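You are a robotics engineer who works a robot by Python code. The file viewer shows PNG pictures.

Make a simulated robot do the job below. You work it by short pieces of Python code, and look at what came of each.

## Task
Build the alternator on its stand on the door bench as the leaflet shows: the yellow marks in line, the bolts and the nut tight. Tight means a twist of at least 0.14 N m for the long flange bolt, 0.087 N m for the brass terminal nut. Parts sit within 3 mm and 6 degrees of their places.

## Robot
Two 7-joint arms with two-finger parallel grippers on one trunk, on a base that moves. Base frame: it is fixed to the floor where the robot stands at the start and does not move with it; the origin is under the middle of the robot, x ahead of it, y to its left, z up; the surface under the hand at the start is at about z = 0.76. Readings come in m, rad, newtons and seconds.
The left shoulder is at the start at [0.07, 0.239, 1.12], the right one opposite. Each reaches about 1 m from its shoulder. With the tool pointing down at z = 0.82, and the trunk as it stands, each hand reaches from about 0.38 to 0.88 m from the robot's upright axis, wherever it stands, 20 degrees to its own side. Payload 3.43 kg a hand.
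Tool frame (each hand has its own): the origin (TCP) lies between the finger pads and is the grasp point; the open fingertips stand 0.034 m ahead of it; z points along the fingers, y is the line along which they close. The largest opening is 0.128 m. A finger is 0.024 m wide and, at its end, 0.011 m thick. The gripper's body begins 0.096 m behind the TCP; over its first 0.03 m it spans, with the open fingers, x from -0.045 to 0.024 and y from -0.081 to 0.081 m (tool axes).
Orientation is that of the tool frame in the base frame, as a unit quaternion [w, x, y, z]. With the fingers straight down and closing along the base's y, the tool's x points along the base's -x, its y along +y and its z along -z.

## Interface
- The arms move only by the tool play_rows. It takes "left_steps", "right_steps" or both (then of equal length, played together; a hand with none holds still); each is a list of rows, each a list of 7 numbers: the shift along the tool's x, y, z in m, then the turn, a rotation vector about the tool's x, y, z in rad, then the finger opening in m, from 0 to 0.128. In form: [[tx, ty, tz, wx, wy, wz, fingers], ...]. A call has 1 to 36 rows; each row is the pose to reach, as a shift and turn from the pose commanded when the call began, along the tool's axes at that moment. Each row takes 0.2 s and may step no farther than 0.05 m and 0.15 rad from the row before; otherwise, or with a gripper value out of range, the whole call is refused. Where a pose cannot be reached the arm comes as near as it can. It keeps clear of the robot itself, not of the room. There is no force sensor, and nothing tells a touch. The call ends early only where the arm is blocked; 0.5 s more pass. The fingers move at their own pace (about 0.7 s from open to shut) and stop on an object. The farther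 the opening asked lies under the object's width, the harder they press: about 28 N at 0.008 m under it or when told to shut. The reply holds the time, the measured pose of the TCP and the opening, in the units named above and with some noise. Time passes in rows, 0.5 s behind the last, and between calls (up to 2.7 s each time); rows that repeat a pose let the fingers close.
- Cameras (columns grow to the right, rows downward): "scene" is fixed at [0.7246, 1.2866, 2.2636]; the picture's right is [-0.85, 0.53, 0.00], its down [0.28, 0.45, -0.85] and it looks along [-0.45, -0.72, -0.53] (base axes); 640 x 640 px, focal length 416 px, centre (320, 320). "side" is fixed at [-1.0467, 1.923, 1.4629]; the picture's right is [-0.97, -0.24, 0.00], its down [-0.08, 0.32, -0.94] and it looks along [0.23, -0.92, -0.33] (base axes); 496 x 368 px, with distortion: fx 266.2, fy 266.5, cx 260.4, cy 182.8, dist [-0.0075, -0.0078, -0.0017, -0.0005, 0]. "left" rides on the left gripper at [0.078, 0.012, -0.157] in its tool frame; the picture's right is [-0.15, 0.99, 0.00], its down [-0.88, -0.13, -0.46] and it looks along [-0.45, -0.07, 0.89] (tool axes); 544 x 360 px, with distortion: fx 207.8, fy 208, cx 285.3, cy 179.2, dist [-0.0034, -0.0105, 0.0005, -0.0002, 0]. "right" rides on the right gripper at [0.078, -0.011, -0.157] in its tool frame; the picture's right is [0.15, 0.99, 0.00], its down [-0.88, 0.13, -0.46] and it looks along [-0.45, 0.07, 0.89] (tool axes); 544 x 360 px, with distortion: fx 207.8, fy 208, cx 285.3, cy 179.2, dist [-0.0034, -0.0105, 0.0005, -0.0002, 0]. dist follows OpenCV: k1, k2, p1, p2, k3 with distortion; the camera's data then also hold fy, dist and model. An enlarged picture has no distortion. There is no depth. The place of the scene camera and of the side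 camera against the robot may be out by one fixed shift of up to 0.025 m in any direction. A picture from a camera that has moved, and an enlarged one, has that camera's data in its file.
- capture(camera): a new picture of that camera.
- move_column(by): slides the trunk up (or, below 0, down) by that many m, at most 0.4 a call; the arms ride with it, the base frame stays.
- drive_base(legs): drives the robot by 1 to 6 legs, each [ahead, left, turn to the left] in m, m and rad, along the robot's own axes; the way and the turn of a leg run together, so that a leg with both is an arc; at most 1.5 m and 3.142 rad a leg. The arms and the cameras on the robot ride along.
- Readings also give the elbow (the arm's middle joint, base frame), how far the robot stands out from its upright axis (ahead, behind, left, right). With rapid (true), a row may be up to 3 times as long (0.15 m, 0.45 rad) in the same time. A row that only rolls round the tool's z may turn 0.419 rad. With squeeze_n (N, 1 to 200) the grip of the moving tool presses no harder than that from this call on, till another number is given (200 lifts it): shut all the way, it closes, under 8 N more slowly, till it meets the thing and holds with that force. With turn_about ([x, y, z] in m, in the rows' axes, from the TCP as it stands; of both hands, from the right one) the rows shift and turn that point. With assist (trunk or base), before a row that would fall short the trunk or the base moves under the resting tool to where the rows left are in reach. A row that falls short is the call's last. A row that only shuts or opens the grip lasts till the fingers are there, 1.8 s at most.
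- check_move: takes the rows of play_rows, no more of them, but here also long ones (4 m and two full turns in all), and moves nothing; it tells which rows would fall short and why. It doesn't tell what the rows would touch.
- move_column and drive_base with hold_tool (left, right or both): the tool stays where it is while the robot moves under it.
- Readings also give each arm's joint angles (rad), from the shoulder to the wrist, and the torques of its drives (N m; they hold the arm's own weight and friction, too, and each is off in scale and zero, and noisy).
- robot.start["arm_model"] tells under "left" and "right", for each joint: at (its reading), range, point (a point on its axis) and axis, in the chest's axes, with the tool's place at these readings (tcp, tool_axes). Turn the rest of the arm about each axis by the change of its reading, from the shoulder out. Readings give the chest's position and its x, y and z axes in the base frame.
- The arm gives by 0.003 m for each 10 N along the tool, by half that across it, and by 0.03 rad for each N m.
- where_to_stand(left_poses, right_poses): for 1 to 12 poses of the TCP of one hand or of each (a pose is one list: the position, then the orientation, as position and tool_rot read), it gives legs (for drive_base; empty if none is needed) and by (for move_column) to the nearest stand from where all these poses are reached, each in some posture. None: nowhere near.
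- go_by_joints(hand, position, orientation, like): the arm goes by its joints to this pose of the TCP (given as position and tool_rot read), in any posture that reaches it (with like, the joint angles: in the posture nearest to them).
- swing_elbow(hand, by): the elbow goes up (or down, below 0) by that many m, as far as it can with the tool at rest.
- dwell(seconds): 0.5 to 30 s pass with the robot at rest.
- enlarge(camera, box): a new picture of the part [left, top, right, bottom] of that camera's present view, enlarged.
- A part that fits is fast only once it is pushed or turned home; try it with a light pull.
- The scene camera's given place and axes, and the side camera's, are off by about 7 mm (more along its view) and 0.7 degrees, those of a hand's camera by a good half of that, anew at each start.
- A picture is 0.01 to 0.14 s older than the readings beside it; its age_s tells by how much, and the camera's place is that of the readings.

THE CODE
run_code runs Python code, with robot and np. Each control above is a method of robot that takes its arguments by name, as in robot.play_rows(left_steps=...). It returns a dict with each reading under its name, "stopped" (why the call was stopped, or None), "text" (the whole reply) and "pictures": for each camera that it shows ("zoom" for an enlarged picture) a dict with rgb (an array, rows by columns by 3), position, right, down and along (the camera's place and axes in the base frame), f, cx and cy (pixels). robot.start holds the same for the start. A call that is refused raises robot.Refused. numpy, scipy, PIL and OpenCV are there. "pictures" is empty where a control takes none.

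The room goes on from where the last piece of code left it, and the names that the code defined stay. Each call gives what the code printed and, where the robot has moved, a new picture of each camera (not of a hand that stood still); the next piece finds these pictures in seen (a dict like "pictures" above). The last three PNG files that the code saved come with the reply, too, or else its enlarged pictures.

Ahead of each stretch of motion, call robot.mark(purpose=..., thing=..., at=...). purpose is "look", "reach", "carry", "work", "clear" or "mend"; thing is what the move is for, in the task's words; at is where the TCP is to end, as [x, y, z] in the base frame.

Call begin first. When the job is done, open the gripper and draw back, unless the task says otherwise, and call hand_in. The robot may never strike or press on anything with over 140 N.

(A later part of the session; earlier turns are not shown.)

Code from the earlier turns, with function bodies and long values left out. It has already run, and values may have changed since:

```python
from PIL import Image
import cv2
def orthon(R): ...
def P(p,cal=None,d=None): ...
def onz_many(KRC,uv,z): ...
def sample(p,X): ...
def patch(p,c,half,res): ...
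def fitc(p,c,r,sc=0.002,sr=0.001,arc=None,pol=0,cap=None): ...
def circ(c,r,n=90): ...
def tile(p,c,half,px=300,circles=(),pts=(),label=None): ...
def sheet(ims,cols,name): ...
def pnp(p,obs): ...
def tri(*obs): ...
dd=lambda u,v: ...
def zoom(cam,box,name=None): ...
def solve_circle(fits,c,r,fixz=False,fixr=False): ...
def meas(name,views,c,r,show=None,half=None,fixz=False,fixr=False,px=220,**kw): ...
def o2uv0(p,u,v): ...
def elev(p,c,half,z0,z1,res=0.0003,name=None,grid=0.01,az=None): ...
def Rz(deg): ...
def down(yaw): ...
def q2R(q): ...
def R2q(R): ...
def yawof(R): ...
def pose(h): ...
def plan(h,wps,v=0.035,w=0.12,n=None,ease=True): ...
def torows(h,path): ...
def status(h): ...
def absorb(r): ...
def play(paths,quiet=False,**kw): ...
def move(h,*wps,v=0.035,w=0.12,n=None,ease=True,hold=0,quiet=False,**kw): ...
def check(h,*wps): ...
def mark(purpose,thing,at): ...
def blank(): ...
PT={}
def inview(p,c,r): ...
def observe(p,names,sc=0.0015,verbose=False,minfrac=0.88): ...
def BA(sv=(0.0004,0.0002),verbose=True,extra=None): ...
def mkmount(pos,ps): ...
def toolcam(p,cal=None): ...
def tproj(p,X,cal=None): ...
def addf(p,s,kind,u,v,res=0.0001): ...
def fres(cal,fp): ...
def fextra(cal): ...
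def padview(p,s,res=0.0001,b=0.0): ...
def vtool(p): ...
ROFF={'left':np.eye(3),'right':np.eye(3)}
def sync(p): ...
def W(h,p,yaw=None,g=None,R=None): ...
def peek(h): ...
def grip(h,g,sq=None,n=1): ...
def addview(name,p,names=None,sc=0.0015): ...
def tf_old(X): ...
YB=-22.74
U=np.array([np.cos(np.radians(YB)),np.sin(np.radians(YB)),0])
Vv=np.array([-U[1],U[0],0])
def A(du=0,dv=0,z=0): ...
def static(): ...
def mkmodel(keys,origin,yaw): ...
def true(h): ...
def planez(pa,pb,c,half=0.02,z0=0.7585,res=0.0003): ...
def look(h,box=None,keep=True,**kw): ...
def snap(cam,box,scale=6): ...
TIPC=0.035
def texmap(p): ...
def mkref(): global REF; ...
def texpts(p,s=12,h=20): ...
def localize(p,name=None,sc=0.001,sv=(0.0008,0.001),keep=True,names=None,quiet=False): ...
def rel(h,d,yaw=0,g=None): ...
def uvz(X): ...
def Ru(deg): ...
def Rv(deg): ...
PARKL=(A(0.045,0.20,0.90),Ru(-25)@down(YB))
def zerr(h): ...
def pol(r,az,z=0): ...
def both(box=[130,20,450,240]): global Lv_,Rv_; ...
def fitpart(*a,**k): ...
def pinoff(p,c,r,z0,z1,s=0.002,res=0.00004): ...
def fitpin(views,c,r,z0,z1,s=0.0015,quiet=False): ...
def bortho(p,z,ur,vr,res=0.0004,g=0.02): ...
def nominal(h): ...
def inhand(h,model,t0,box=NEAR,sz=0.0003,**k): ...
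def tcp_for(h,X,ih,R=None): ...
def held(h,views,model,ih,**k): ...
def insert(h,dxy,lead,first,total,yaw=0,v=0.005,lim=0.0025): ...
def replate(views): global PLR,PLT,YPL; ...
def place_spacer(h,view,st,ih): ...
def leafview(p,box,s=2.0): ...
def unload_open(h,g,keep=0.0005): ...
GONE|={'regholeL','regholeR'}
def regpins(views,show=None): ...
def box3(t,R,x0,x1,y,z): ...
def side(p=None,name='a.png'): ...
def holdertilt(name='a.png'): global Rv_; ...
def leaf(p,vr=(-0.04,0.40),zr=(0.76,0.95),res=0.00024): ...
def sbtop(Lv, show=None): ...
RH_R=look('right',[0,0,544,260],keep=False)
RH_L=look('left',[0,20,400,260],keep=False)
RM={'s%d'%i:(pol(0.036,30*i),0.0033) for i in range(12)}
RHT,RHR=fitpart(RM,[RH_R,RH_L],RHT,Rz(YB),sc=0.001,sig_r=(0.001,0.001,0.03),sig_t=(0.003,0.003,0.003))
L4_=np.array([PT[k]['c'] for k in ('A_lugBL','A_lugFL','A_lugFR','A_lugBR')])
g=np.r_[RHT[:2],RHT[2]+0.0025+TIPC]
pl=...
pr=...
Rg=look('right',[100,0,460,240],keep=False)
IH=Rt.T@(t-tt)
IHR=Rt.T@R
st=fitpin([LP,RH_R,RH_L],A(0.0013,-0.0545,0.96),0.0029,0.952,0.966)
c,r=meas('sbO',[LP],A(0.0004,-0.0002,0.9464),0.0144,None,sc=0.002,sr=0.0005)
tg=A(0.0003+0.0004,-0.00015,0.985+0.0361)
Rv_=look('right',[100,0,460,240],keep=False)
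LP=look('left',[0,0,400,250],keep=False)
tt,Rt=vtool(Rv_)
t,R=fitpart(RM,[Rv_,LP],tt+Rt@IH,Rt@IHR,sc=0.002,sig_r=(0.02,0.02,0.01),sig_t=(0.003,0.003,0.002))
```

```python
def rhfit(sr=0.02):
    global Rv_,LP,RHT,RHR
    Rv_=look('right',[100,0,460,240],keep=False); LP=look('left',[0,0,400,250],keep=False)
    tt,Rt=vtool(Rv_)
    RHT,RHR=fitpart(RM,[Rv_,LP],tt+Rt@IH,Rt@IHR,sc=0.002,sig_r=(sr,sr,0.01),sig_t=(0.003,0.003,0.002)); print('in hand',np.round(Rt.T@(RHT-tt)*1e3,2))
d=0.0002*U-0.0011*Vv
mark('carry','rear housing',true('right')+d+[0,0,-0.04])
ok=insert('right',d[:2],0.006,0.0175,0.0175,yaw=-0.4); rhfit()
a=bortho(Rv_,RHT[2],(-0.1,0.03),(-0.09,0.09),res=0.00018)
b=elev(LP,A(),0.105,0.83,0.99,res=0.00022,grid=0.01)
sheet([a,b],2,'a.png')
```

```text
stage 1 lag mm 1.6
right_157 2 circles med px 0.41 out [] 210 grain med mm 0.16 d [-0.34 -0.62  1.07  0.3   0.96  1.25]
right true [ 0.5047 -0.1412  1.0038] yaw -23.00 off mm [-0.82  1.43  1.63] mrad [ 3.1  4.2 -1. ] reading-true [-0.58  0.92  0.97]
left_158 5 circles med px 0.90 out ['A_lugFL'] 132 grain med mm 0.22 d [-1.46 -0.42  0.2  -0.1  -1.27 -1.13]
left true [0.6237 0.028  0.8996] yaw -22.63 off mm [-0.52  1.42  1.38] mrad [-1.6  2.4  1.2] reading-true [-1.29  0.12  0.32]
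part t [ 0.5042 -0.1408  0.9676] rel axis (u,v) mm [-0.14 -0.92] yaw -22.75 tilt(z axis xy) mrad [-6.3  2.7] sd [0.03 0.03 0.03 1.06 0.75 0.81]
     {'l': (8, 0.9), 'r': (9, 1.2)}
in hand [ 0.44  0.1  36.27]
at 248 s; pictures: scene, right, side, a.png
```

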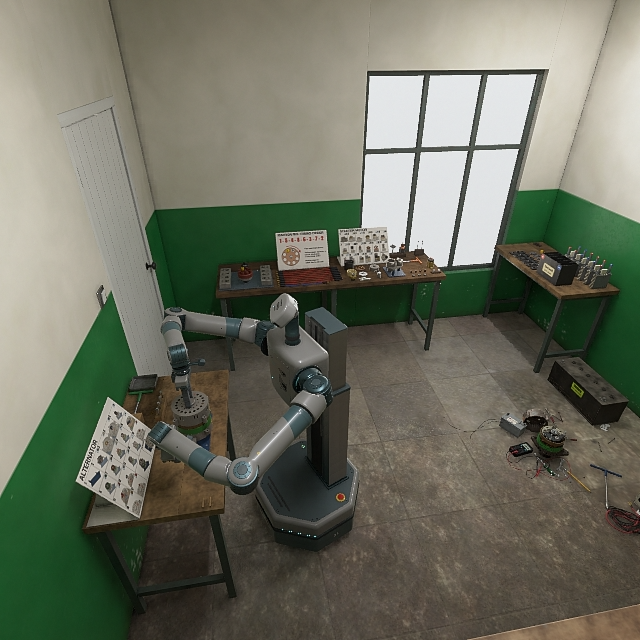

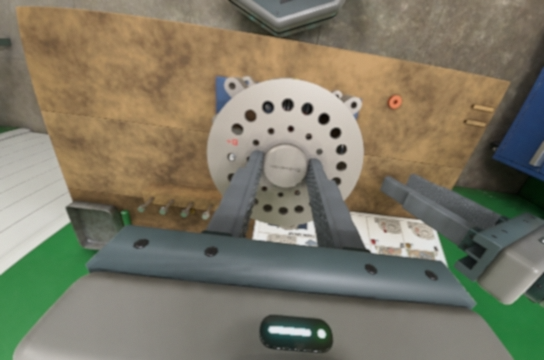

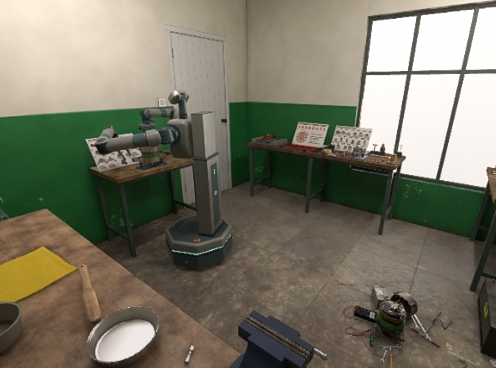

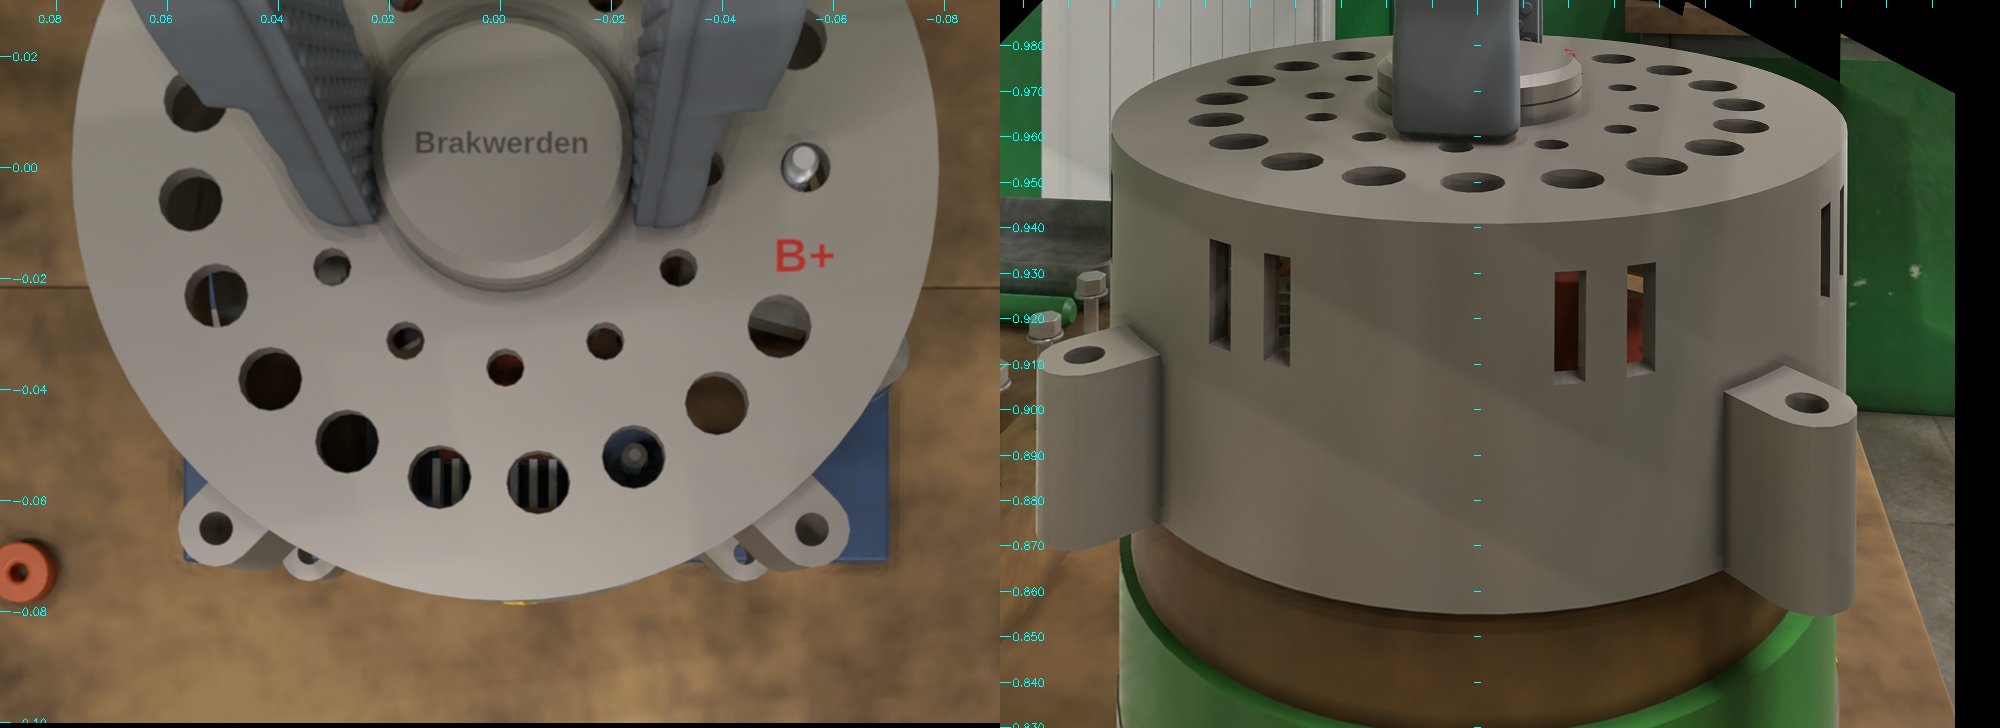

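```python
d=0.0004*U+0.00065*Vv
mark('carry','rear housing',true('right')+d+[0,0,-0.0233])
ok=insert('right',d[:2],0.002,0.009,0.016,v=0.004); print(ok); rhfit()
b=elev(LP,A(),0.105,0.81,0.97,res=0.00022,grid=0.01)
a=bortho(Rv_,RHT[2],(-0.1,0.03),(-0.09,0.09),res=0.00018)
sheet([a,b],2,'a.png')
```

```text
stage 1 lag mm -0.6
stage 2 lag mm -0.1
True
right_159 2 circles med px 0.68 out [] 187 grain med mm 0.18 d [-0.85 -1.28  0.92  1.22  0.91 -0.  ]
right true [ 0.5053 -0.1402  0.9881] yaw -23.02 off mm [-0.82  2.03  1.88] mrad [ 2.1  2.5 -1.4] reading-true [ 0.31  0.07 -0.38]
left_160 5 circles med px 1.76 out ['pinR', 'A_lugFL'] 127 grain med mm 0.23 d [-1.58 -0.43  0.28 -0.08 -1.26 -1.2 ]
left true [0.6238 0.028  0.8996] yaw -22.62 off mm [-0.44  1.48  1.4 ] mrad [-1.5  2.6  1.3] reading-true [-1.27  0.06  0.2 ]
part t [ 0.5051 -0.1399  0.9519] rel axis (u,v) mm [0.38 0.29] yaw -22.86 tilt(z axis xy) mrad [-6.5  0.9] sd [0.03 0.03 0.03 1.1  0.82 0.8 ]
     {'l': (9, 0.8), 'r': (8, 1.3)}
in hand [ 0.15  0.12 36.19]
at 250 s; pictures: scene, right, side, a.png
```

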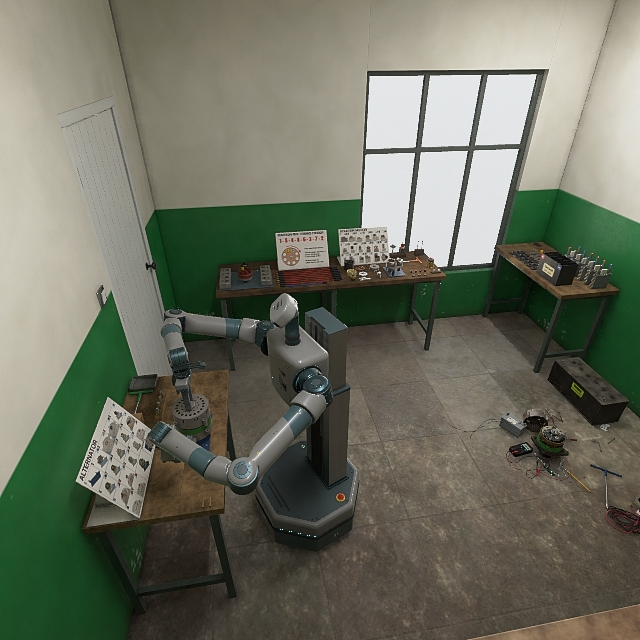

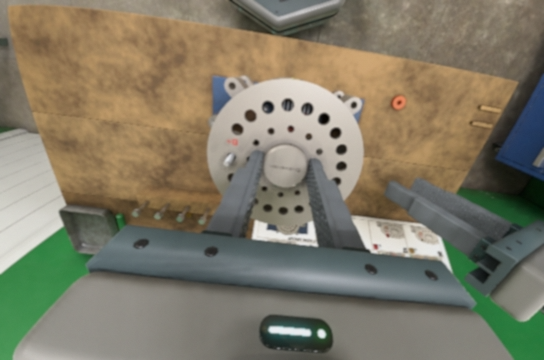

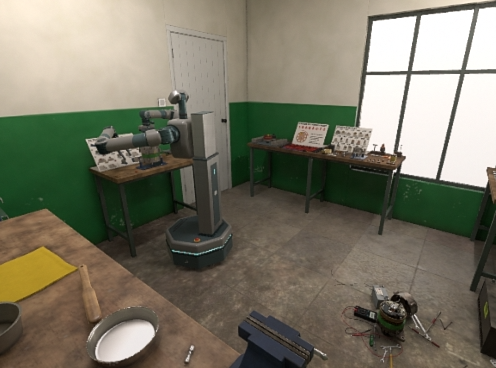

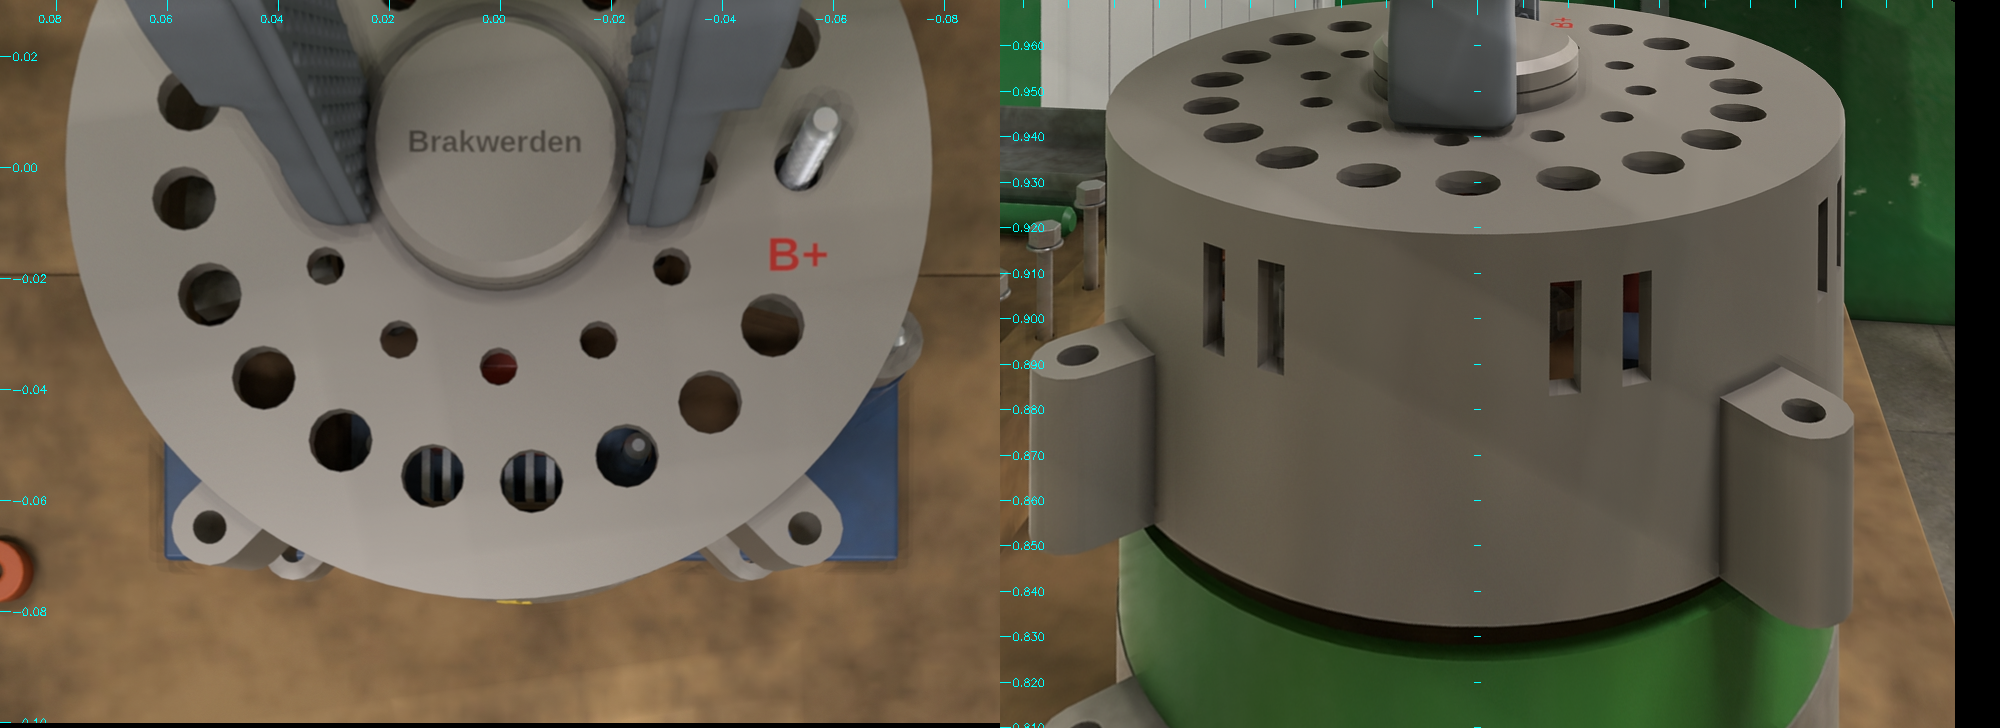

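```python
d=-0.0002*U-0.0002*Vv
mark('carry','rear housing',true('right')+d+[0,0,-0.0076])
move('right',rel('right',d+[0,0,-0.003],0.1),rel('right',d+[0,0,-0.0088],0.1),v=0.003,quiet=True); rhfit()
b=elev(LP,A(),0.105,0.80,0.96,res=0.00022,grid=0.01)
a=bortho(Rv_,RHT[2],(-0.1,0.03),(-0.09,0.09),res=0.00018)
sheet([a,b],2,'a.png')
```

```text
right_161 2 circles med px 0.61 out [] 177 grain med mm 0.18 d [-1.04 -1.44  0.48  0.32 -0.02 -0.26]
right true [ 0.505  -0.1403  0.9808] yaw -23.03 off mm [-0.84  2.02  3.37] mrad [ 2.3  2.7 -3.3] reading-true [-1.71 -0.21 -0.77]
left_162 4 circles med px 1.42 out [] 120 grain med mm 0.21 d [-1.4  -0.5   0.14  0.04 -1.3  -1.07]
left true [0.6238 0.028  0.8996] yaw -22.63 off mm [-0.44  1.49  1.37] mrad [-1.6  2.2  1.2] reading-true [-1.27  0.15  0.43]
part t [ 0.5047 -0.14    0.9445] rel axis (u,v) mm [0.06 0.08] yaw -22.83 tilt(z axis xy) mrad [-4.5  0.3] sd [0.02 0.03 0.03 1.17 0.87 0.73]
     {'l': (8, 0.5), 'r': (8, 0.4)}
in hand [ 0.25  0.12 36.29]
at 251 s; pictures: scene, right, side, a.png
```

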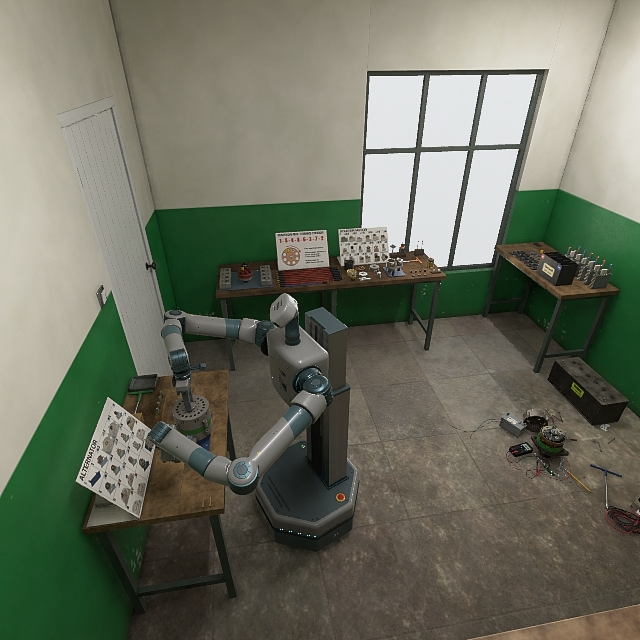

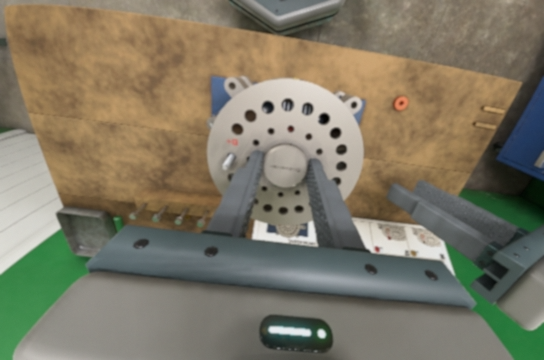

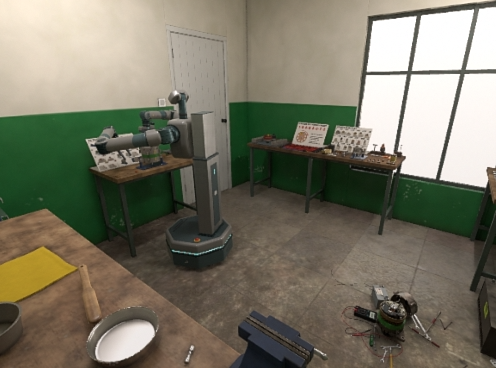

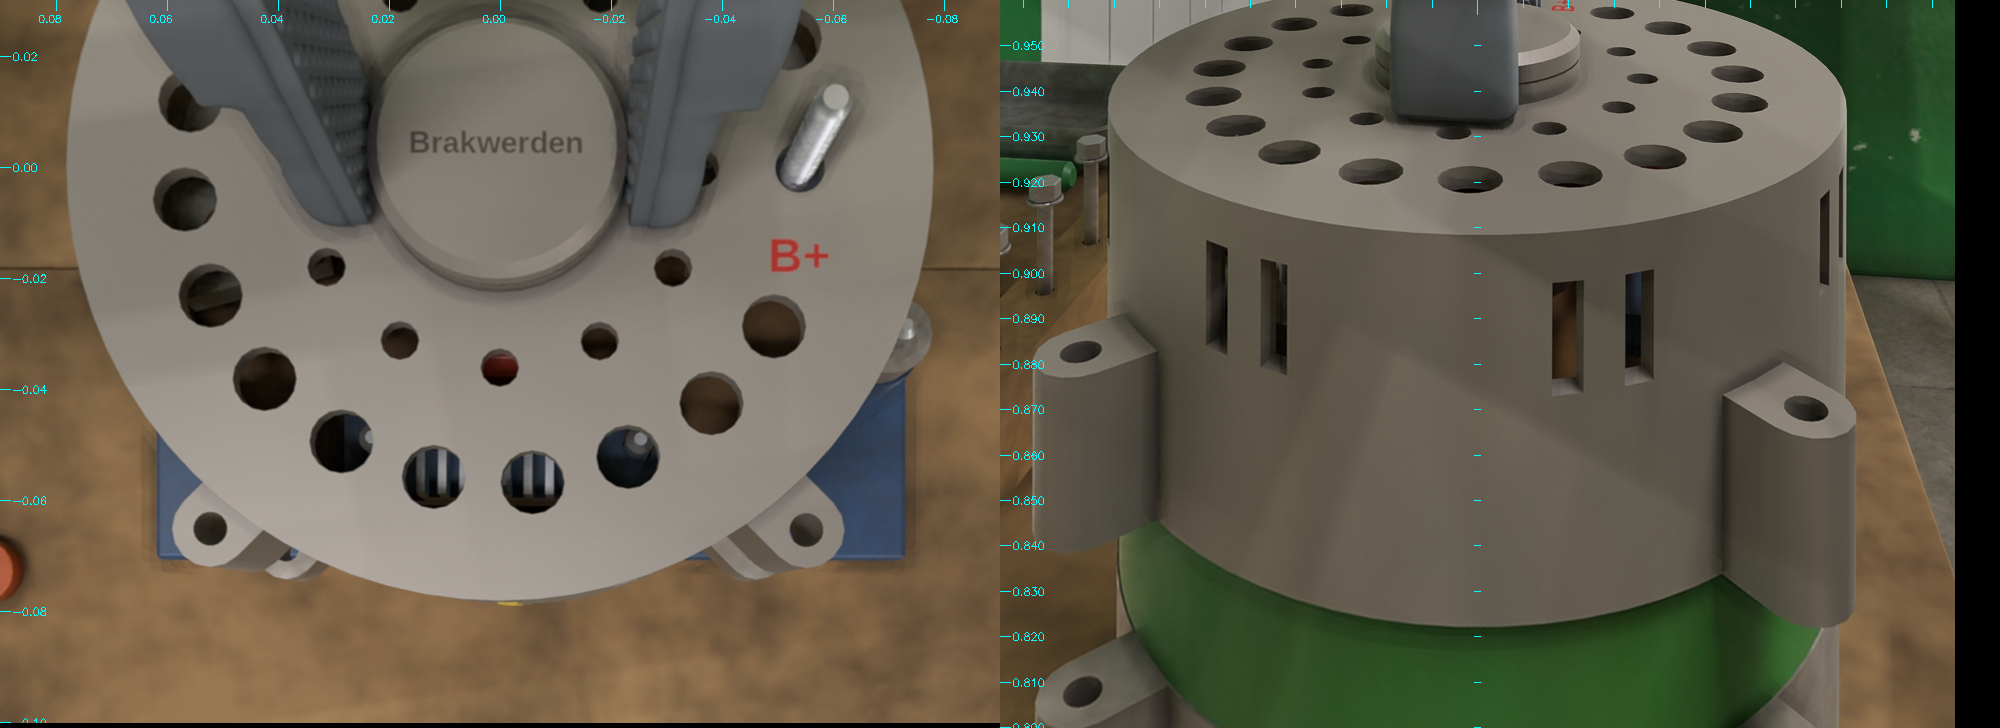

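```python
mark('work','rear housing',true('right'))
move('right',rel('right',[0,0,-0.008]),v=0.004,quiet=True); rhfit()
b=elev(LP,A(),0.105,0.80,0.96,res=0.00022,grid=0.01)
a=bortho(Rv_,RHT[2],(-0.1,0.03),(-0.09,0.09),res=0.00018)
sheet([a,b],2,'a.png')
```

```text
right_163 2 circles med px 0.85 out [] 166 grain med mm 0.18 d [-0.99 -0.18  0.32  0.05  0.18  0.23]
right true [ 0.5045 -0.1405  0.9807] yaw -23.02 off mm [-1.38  1.85 11.27] mrad [ 2.8 -2.  -3.1] reading-true [-1.28  0.06 -0.87]
left_164 4 circles med px 1.37 out ['A_lugFL', 'A_lugBL'] 123 grain med mm 0.23 d [-0.77 -0.57  0.57 -0.   -0.07  0.07]
left true [0.623  0.0282 0.9   ] yaw -22.66 off mm [-1.23  1.67  1.81] mrad [-1.6  1.2  1.1] reading-true [-1.28 -0.43 -0.11]
part t [ 0.5045 -0.1402  0.9445] rel axis (u,v) mm [-0.06 -0.19] yaw -22.84 tilt(z axis xy) mrad [-2.9 -1.2] sd [0.03 0.03 0.03 1.28 0.91 0.86]
     {'l': (8, 0.7), 'r': (8, 1.7)}
in hand [ 0.09  0.14 36.19]
at 252 s; pictures: scene, side, a.png
```

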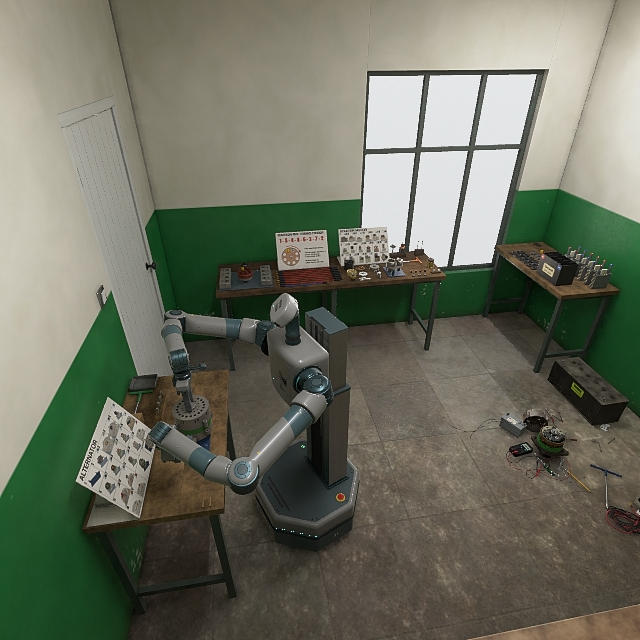

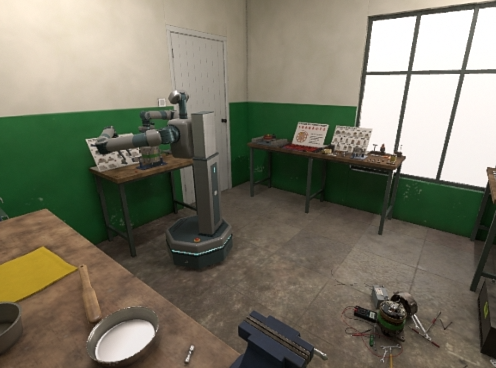

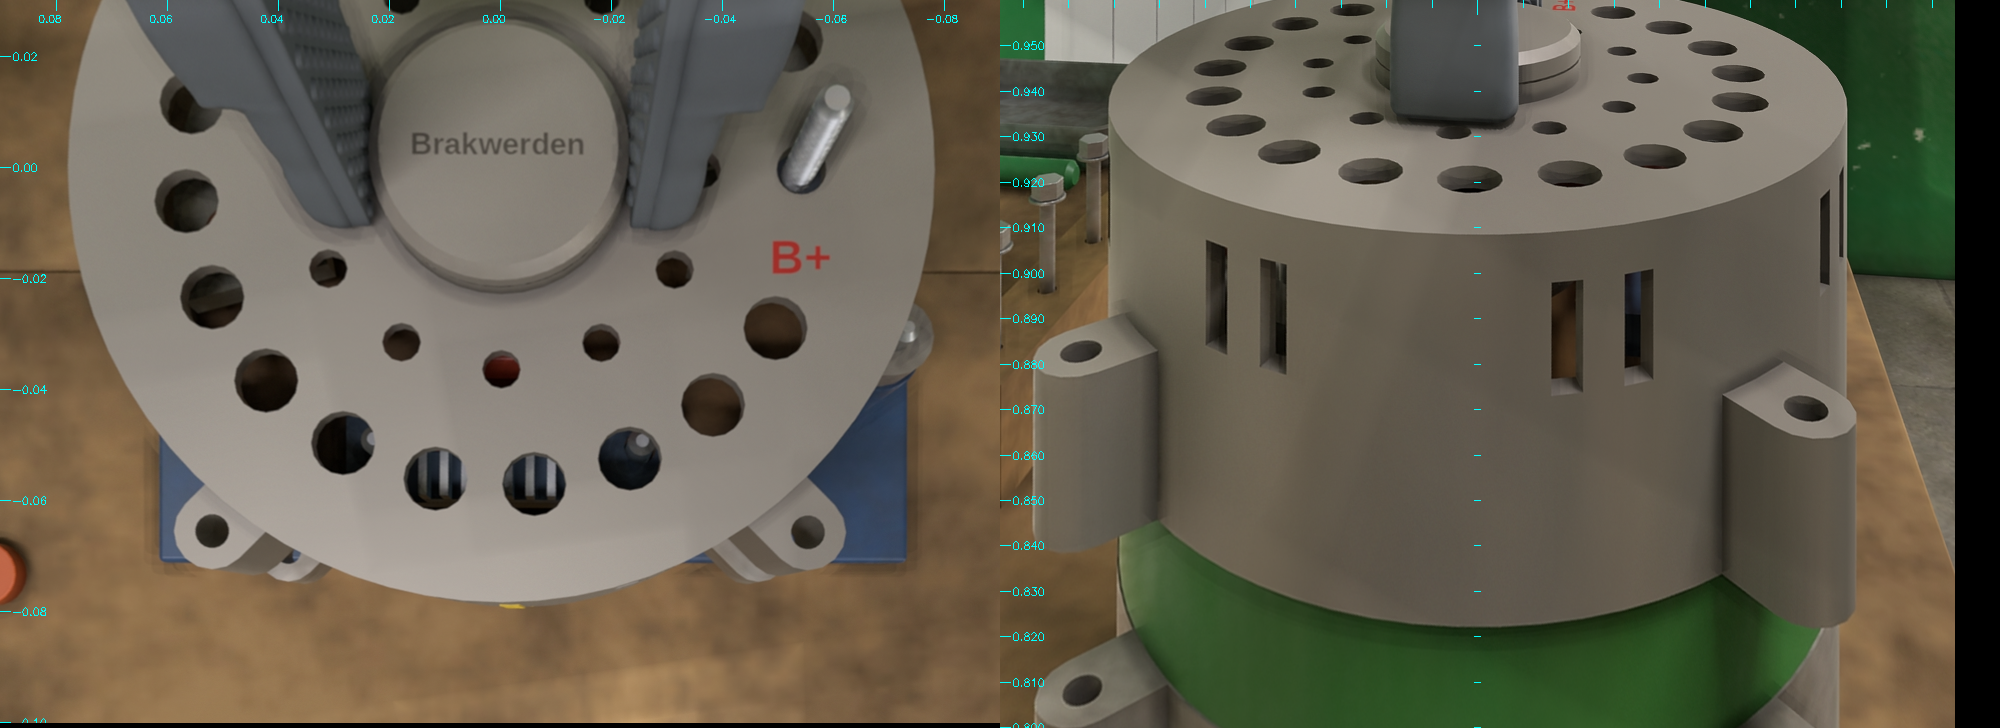

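```python
for k in ('hex1','hex2','hex3','hex4'): print(k,uvz(PT[k]['c']),PT[k]['r'])
for n in ['R0','R6','R7','R10','R12','RH_R','RH_L','Rv_','LP','L0','R1','R2','R3','R4','R5','R8','R9','R11','R13']:
    p=globals()[n]; print(n,np.round(uvz(P(p)[2]),3),[bool(inview(p,A(0.184,v,0.84),0.005)) for v in (-0.1306,-0.1704,-0.2103,-0.2501)])
```

```text
hex1 [0.0484 0.0749 0.764 ] 0.0042
hex2 [ 0.0466 -0.0707  0.7685] 0.0042
hex3 [-0.0466  0.0751  0.7648] 0.0042
hex4 [-0.0468 -0.0666  0.765 ] 0.0042
R0 [ 0.003 -0.279  1.201] [True, True, True, True]
R6 [ 0.003 -0.279  1.202] [True, True, True, True]
R7 [ 0.225 -0.134  1.149] [True, True, True, False]
R10 [ 0.071 -0.405  1.042] [False, True, True, True]
R12 [-0.102 -0.292  1.012] [False, False, False, False]
RH_R [-0.042 -0.293  1.077] [True, True, True, True]
RH_L [-0.08   0.008  1.124] [True, True, True, True]
Rv_ [-0.083 -0.012  1.138] [True, True, True, True]
LP [-0.035  0.273  1.036] [True, True, True, True]
L0 [-0.112  0.108  1.261] [True, True, True, True]
R1 [ 0.003 -0.279  1.202] [True, True, True, True]
R2 [ 0.003 -0.279  1.202] [True, True, True, True]
R3 [ 0.003 -0.279  1.202] [True, True, True, True]
R4 [ 0.003 -0.279  1.202] [True, True, True, True]
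R5 [ 0.003 -0.279  1.202] [True, True, True, True]
R8 [ 0.227 -0.138  1.082] [True, False, False, False]
R9 [-0.072 -0.043  1.095] [False, False, False, False]
R11 [-0.078 -0.029  1.091] [True, True, False, False]
R13 [-0.06  -0.076  1.121] [True, True, False, False]
at 252 s; pictures: none, as the robot has not moved
```

```python
BV=[-0.1306,-0.1704,-0.2103,-0.2501]
ims=[]
for n in ['R7','R10','RH_R','RH_L','Rv_']:
    p=globals()[n]; im=bortho(p,0.840,(0.168,0.200),(-0.27,-0.11),res=0.0001,g=0.01); cv2.putText(im,n,(700,40),0,0.8,(255,255,255),2); ims.append(im)
sheet(ims,1,'b.png')
sheet([elev(RH_R,A(0.184,v),0.014,0.785,0.85,res=0.00007,grid=0.005) for v in BV],4,'c.png')
```

```text
at 252 s; pictures: b.png, c.png
```

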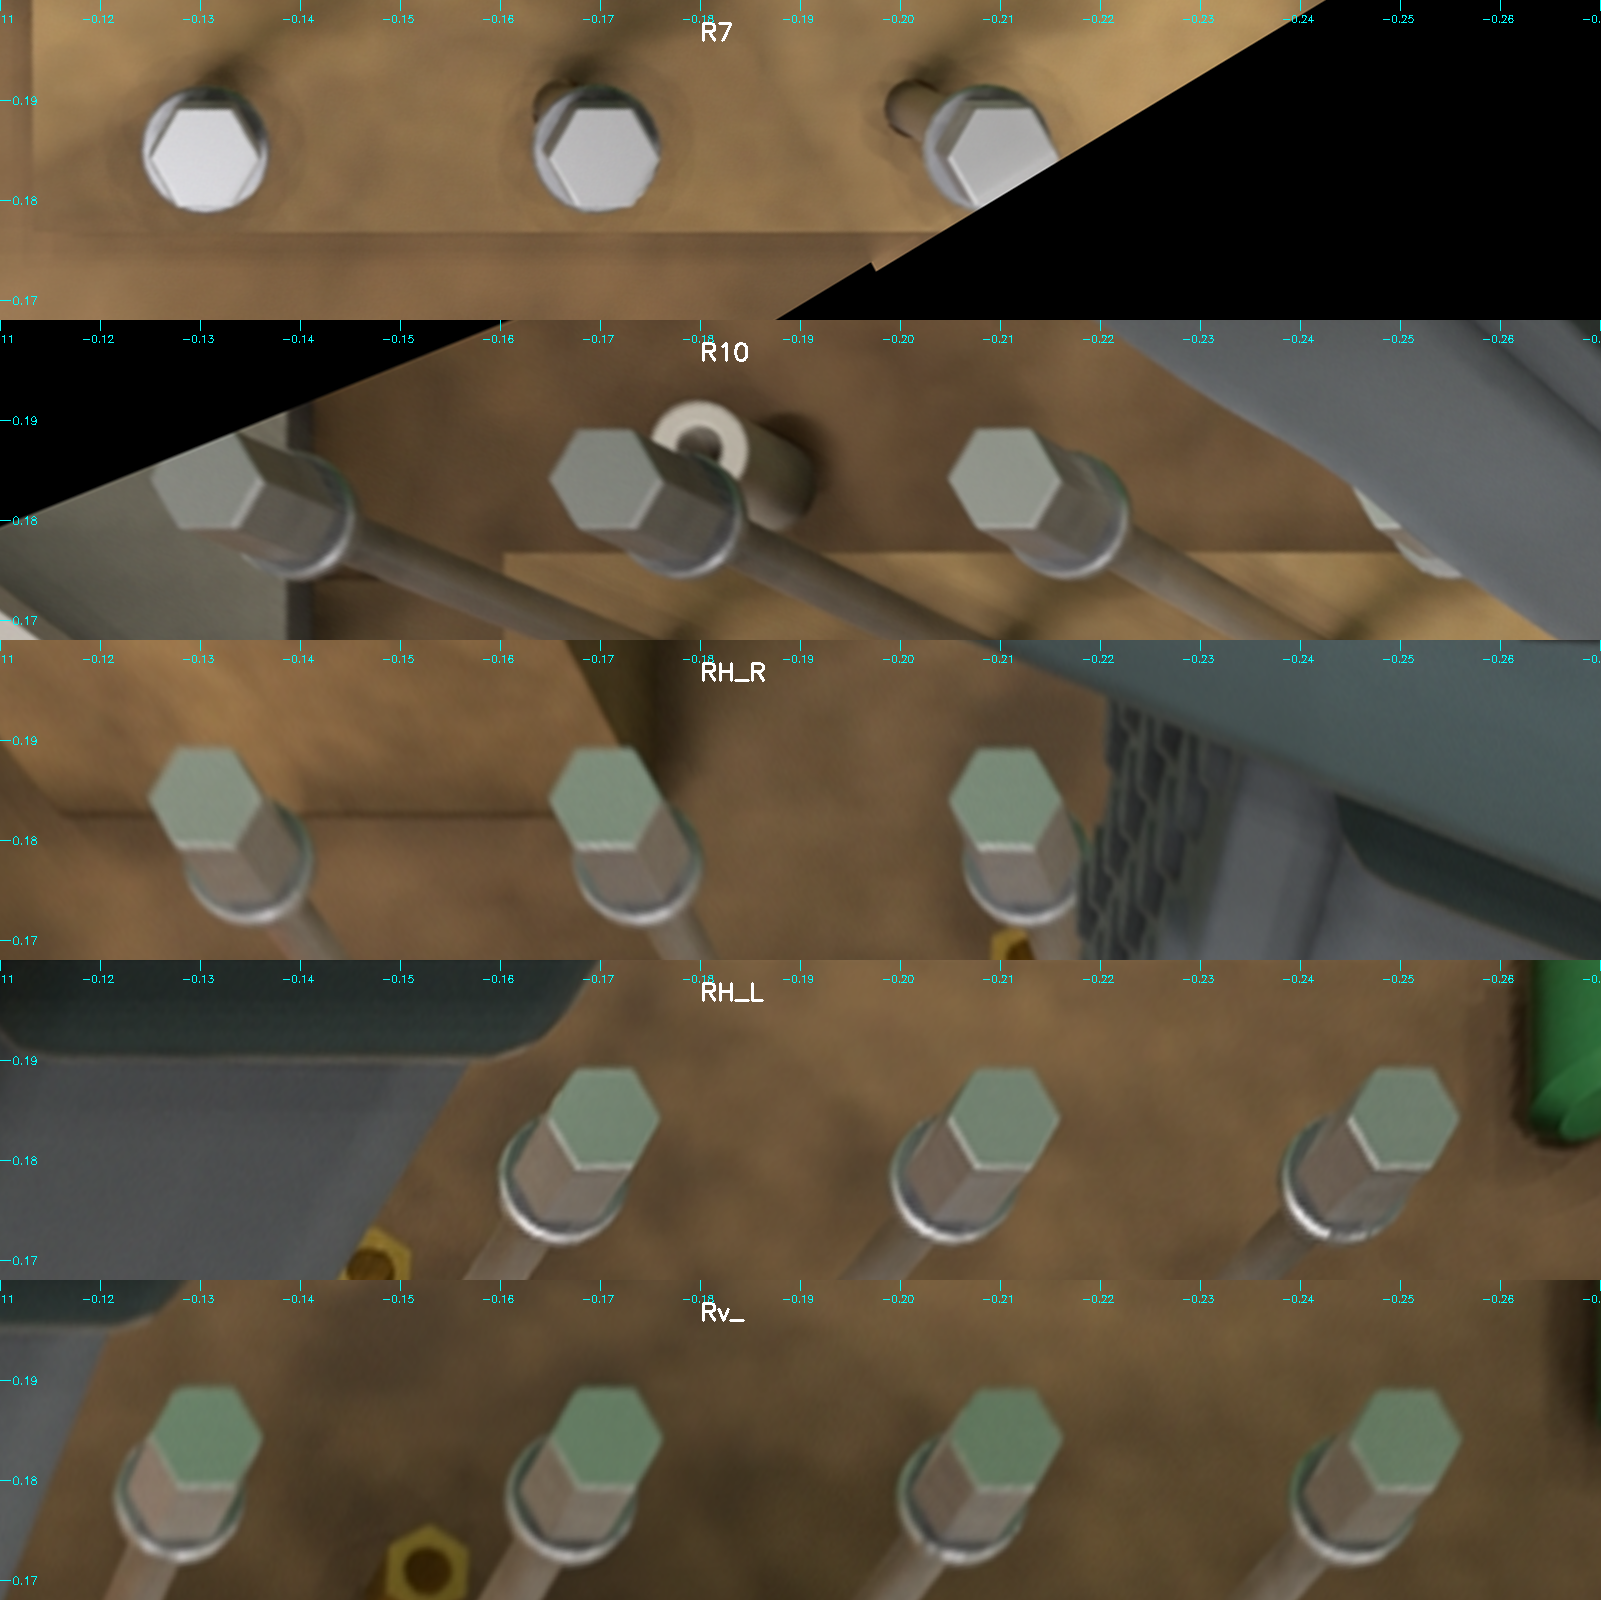

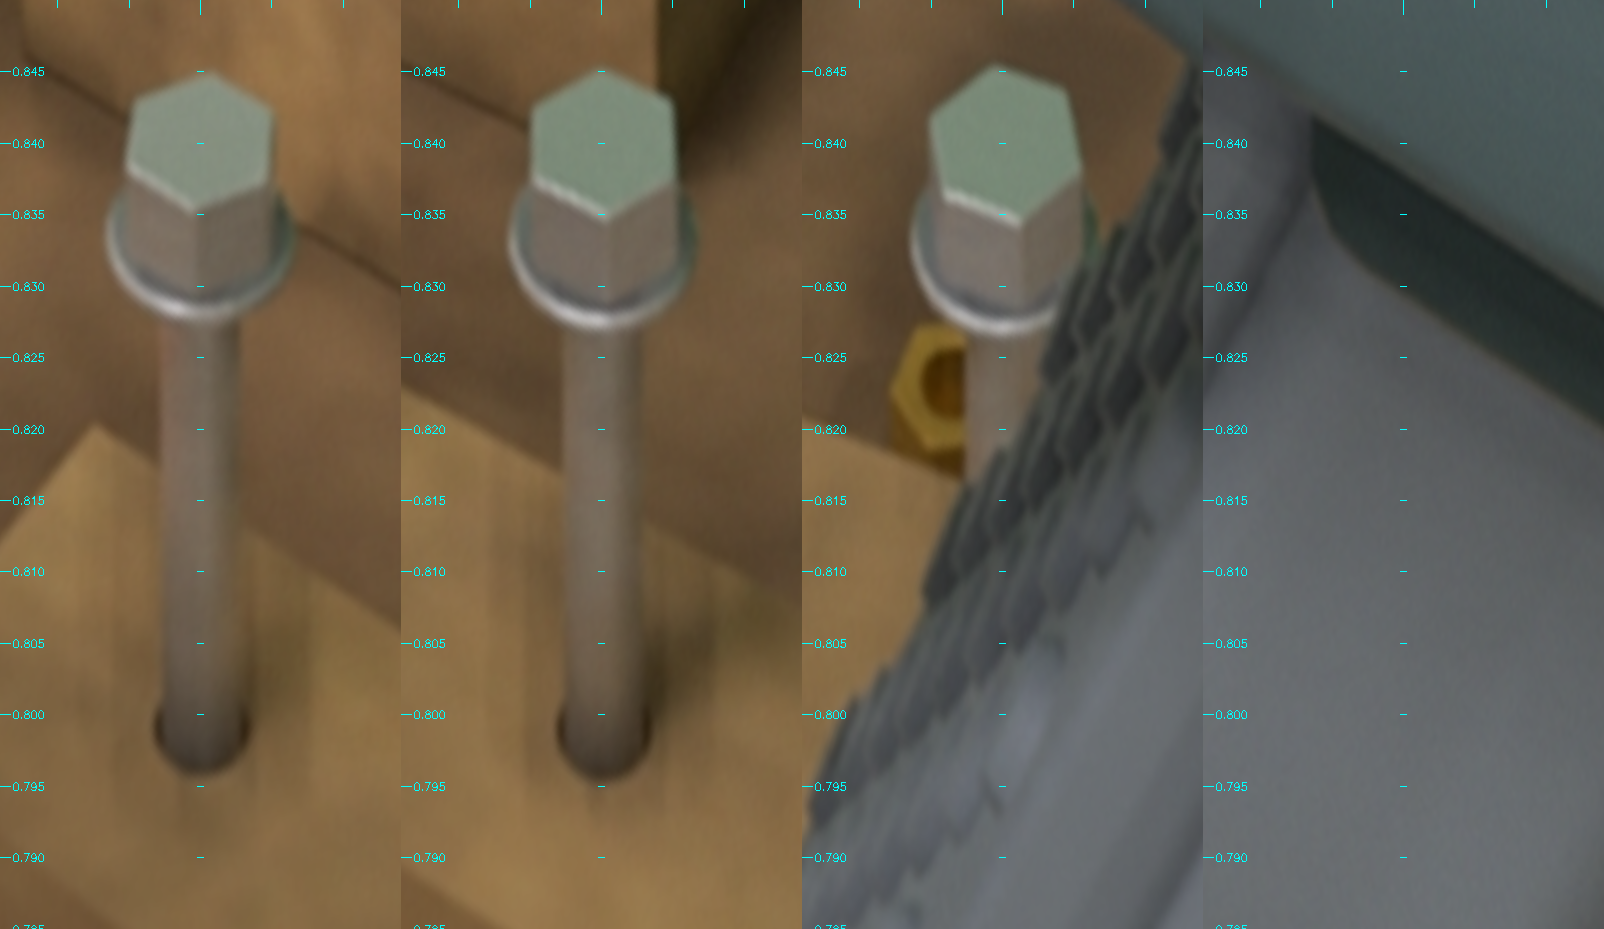

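```python
BV=[-0.1305,-0.1705,-0.2105,-0.2504]; BU=0.1842; BZ=0.8400
mark('clear','rear housing',true('right'))
unload_open('right',0.056)
def boltgrip_pose(i,dl,ox):
    R=down(YB+dl); return A(BU,BV[i],BZ-0.0046+TIPC)-R[:,0]*ox,R
g,Rg_=boltgrip_pose(0,30,0.005)
mark('reach','long flange bolt',g)
move('right',rel('right',[0,0,0.035]),W('right',A(0.09,-0.05,1.02),YB+12,0.04),W('right',g+[0,0,0.06],YB+30,0.026),W('right',g+[0,0,0.002],YB+30,0.024),v=0.033)
LP=look('left',[0,0,400,250],keep=False)
Rv_=look('right',[100,0,460,240],keep=False)
print('to go mm',np.round((g-true('right'))*1e3,2))
RHT,RHR=fitpart(RM,[Rv_,LP],RHT,Rz(YB),sc=0.002,sig_r=(0.003,0.003,0.01),sig_t=(0.003,0.003,0.002))
a=bortho(Rv_,0.84,(0.164,0.204),(-0.155,-0.105),res=0.00007,g=0.01)
b=elev(LP,A(BU,BV[0]),0.025,0.815,0.86,res=0.00007,grid=0.005)
sheet([a,b],2,'a.png')
```

```text
right p [ 0.6293 -0.3309  0.8723] yaw 7.2 err mm [-0.2  1.2  1.3] mrad [-0.3  4.  -0.6] g 0.0239 
   q [ 1.56  0.88 -1.57  1.68 -1.58  1.56 -2.47] tau [22.01, 1.95, 8.38, -0.72, -0.13, 0.01, 0.08] elbow [0.3684, -0.5495, 1.1107]
left_165 5 circles med px 1.08 out ['A_lugFL', 'A_lugBL'] 78 grain med mm 0.18 d [-0.18 -1.09  0.7   1.64 -0.93  0.56]
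left true [0.6237 0.0276 0.9   ] yaw -22.67 off mm [-0.52  1.08  1.75] mrad [-2.2  2.2  0.6] reading-true [-1.79  1.16  0.45]
right_166 2 circles med px 1.67 out ['A_lugBR'] 93 grain med mm 0.20 d [-1.2   1.03  1.67  0.43 -0.41 -0.26]
right true [ 0.6297 -0.3317  0.8722] yaw 7.31 off mm [0.14 0.4  1.16] mrad [0.  6.3 0.9] reading-true [-0.39  0.78  0.14]
to go mm [-0.64  0.7  -1.76]
part t [ 0.5048 -0.14    0.9448] rel axis (u,v) mm [0.09 0.1 ] yaw -22.81 tilt(z axis xy) mrad [-1.2  1. ] sd [0.07 0.23 0.08 1.15 0.9  1.21]
     {'l': (9, 0.2)}
at 256 s; pictures: scene, right, side, a.png
```

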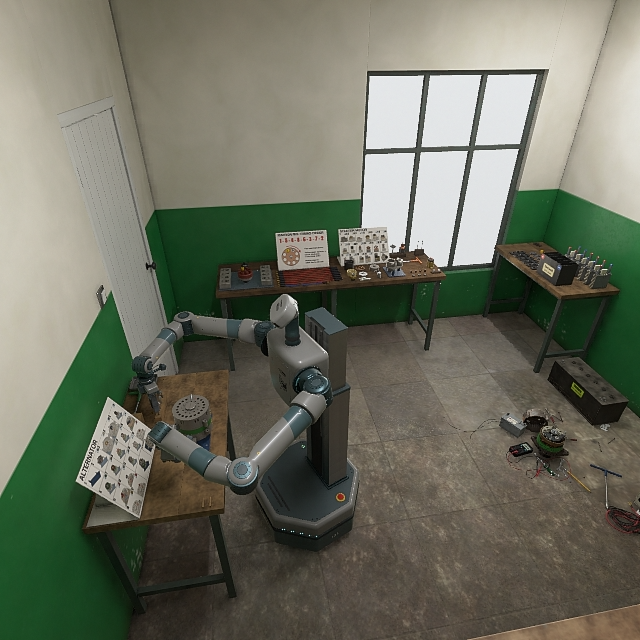

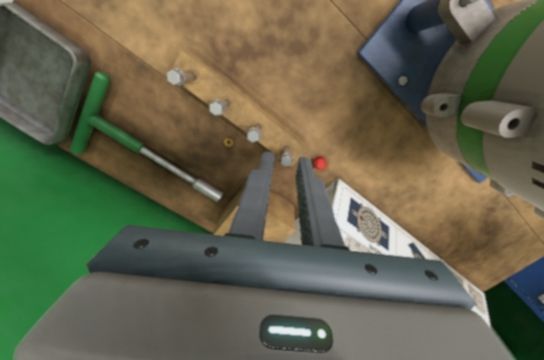

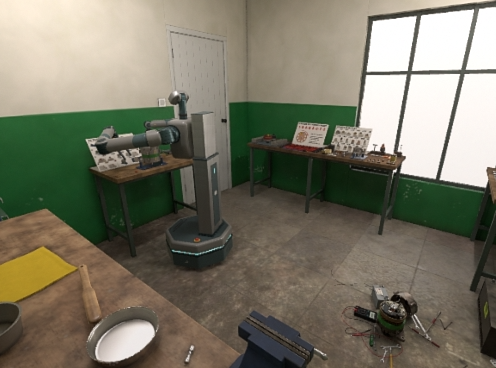

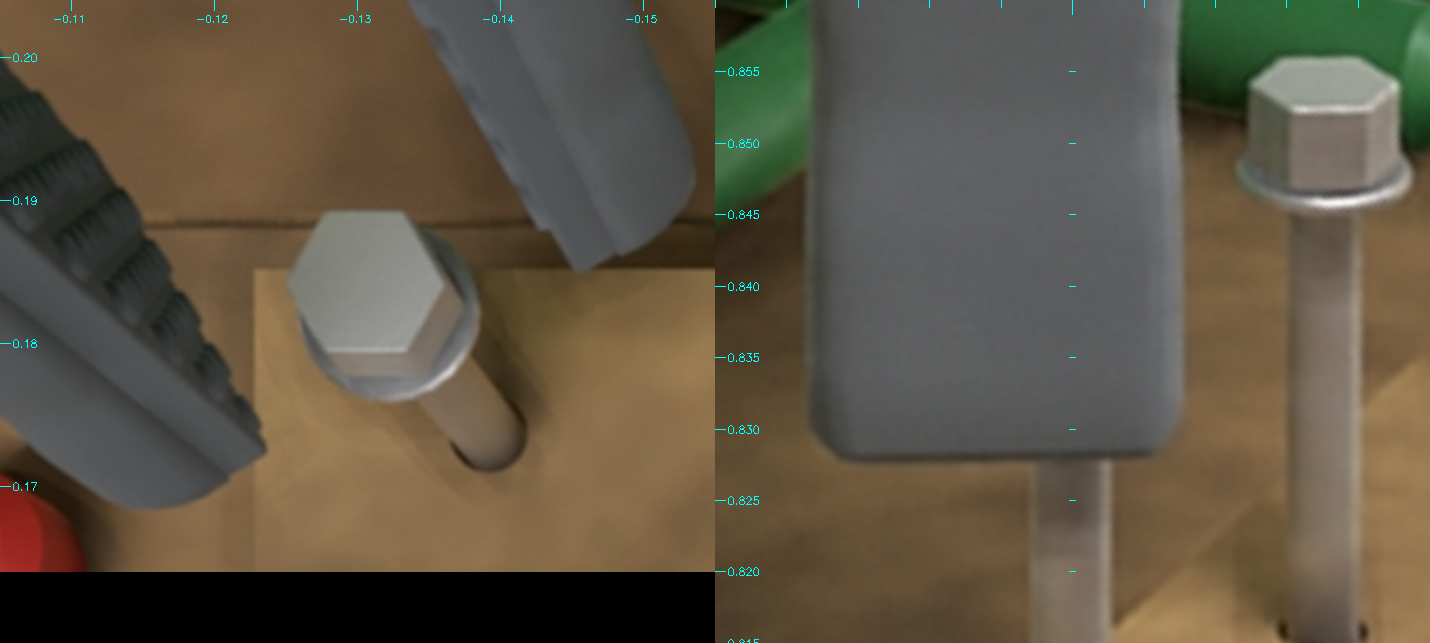

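```python
Rw_=look('right',[300,0,544,220],keep=False)
LUG={'BL':45,'FL':135,'FR':-135,'BR':-45}
show=[]
for k,az in LUG.items():
    c=A(*pol(0.0886,az)[:2],0.8525)
    vs=[p for p in (LP,Rw_) if inview(p,c,0.003)]
    if k in('BL','FL'): vs=[LP]
    elif k=='BR': vs=[Rw_]
    else: vs=[Rw_]
    for z,r in ((0.8525,0.0031),(0.9125,0.00345)):
        c=A(*pol(0.0886,az)[:2],z)
        try:
            cc,rr=meas(k,vs,c,r,show,sc=0.0015,sr=0.0004); print('      ',k,z,np.round((uvz(cc)-uvz(c))*1e3,2))
        except Exception as e: print(k,z,'no',e)
sheet(show,4,'b.png')
print([(k,round(PT[k]['r']*1e3,2)) for k in PT if k.startswith('A_lug')])
```

```text
right_167 2 circles med px 2.10 out ['A_lugBR'] 35 grain med mm 0.17 d [-0.84  0.84  0.3   0.27 -0.79 -0.47]
right true [ 0.6294 -0.3319  0.8722] yaw 7.24 off mm [-0.19  0.17  1.21] mrad [ 0.9  6.2 -0.3] reading-true [-0.06  1.01  0.09]
BL         [ 0.5864 -0.1071  0.8525] r=3.29 (0.00 0.00 r3.29 f1.0)
       BL 0.8525 [ 0.05 -0.66  0.  ]
BL         [ 0.5867 -0.1073  0.9125] r=3.50 (-0.00 -0.00 r3.50 f1.0)
       BL 0.9125 [ 0.38 -0.7   0.  ]
FL         [ 0.471  -0.0585  0.8525] r=3.29 (-0.00 -0.00 r3.29 f1.0)
       FL 0.8525 [ 0.11 -0.49  0.  ]
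FL         [ 0.4713 -0.0584  0.9125] r=3.50 (-0.00 -0.00 r3.50 f1.0)
       FL 0.9125 [ 0.3  -0.22  0.  ]
FR 0.8525 no need at least one array to concatenate
FR 0.9125 no need at least one array to concatenate
BR         [ 0.5379 -0.2225  0.8525] r=3.29 (-0.00 -0.00 r3.29 f1.0)
       BR 0.8525 [-0.11 -0.57  0.  ]
BR         [ 0.5381 -0.2223  0.9125] r=3.51 (-0.00 0.00 r3.51 f1.0)
       BR 0.9125 [-0.02 -0.23  0.  ]
[('A_lugFR', np.float64(3.09)), ('A_lugFL', 3.06), ('A_lugBL', 3.06), ('A_lugBR', 3.06)]
at 256 s; pictures: a.png, b.png
```

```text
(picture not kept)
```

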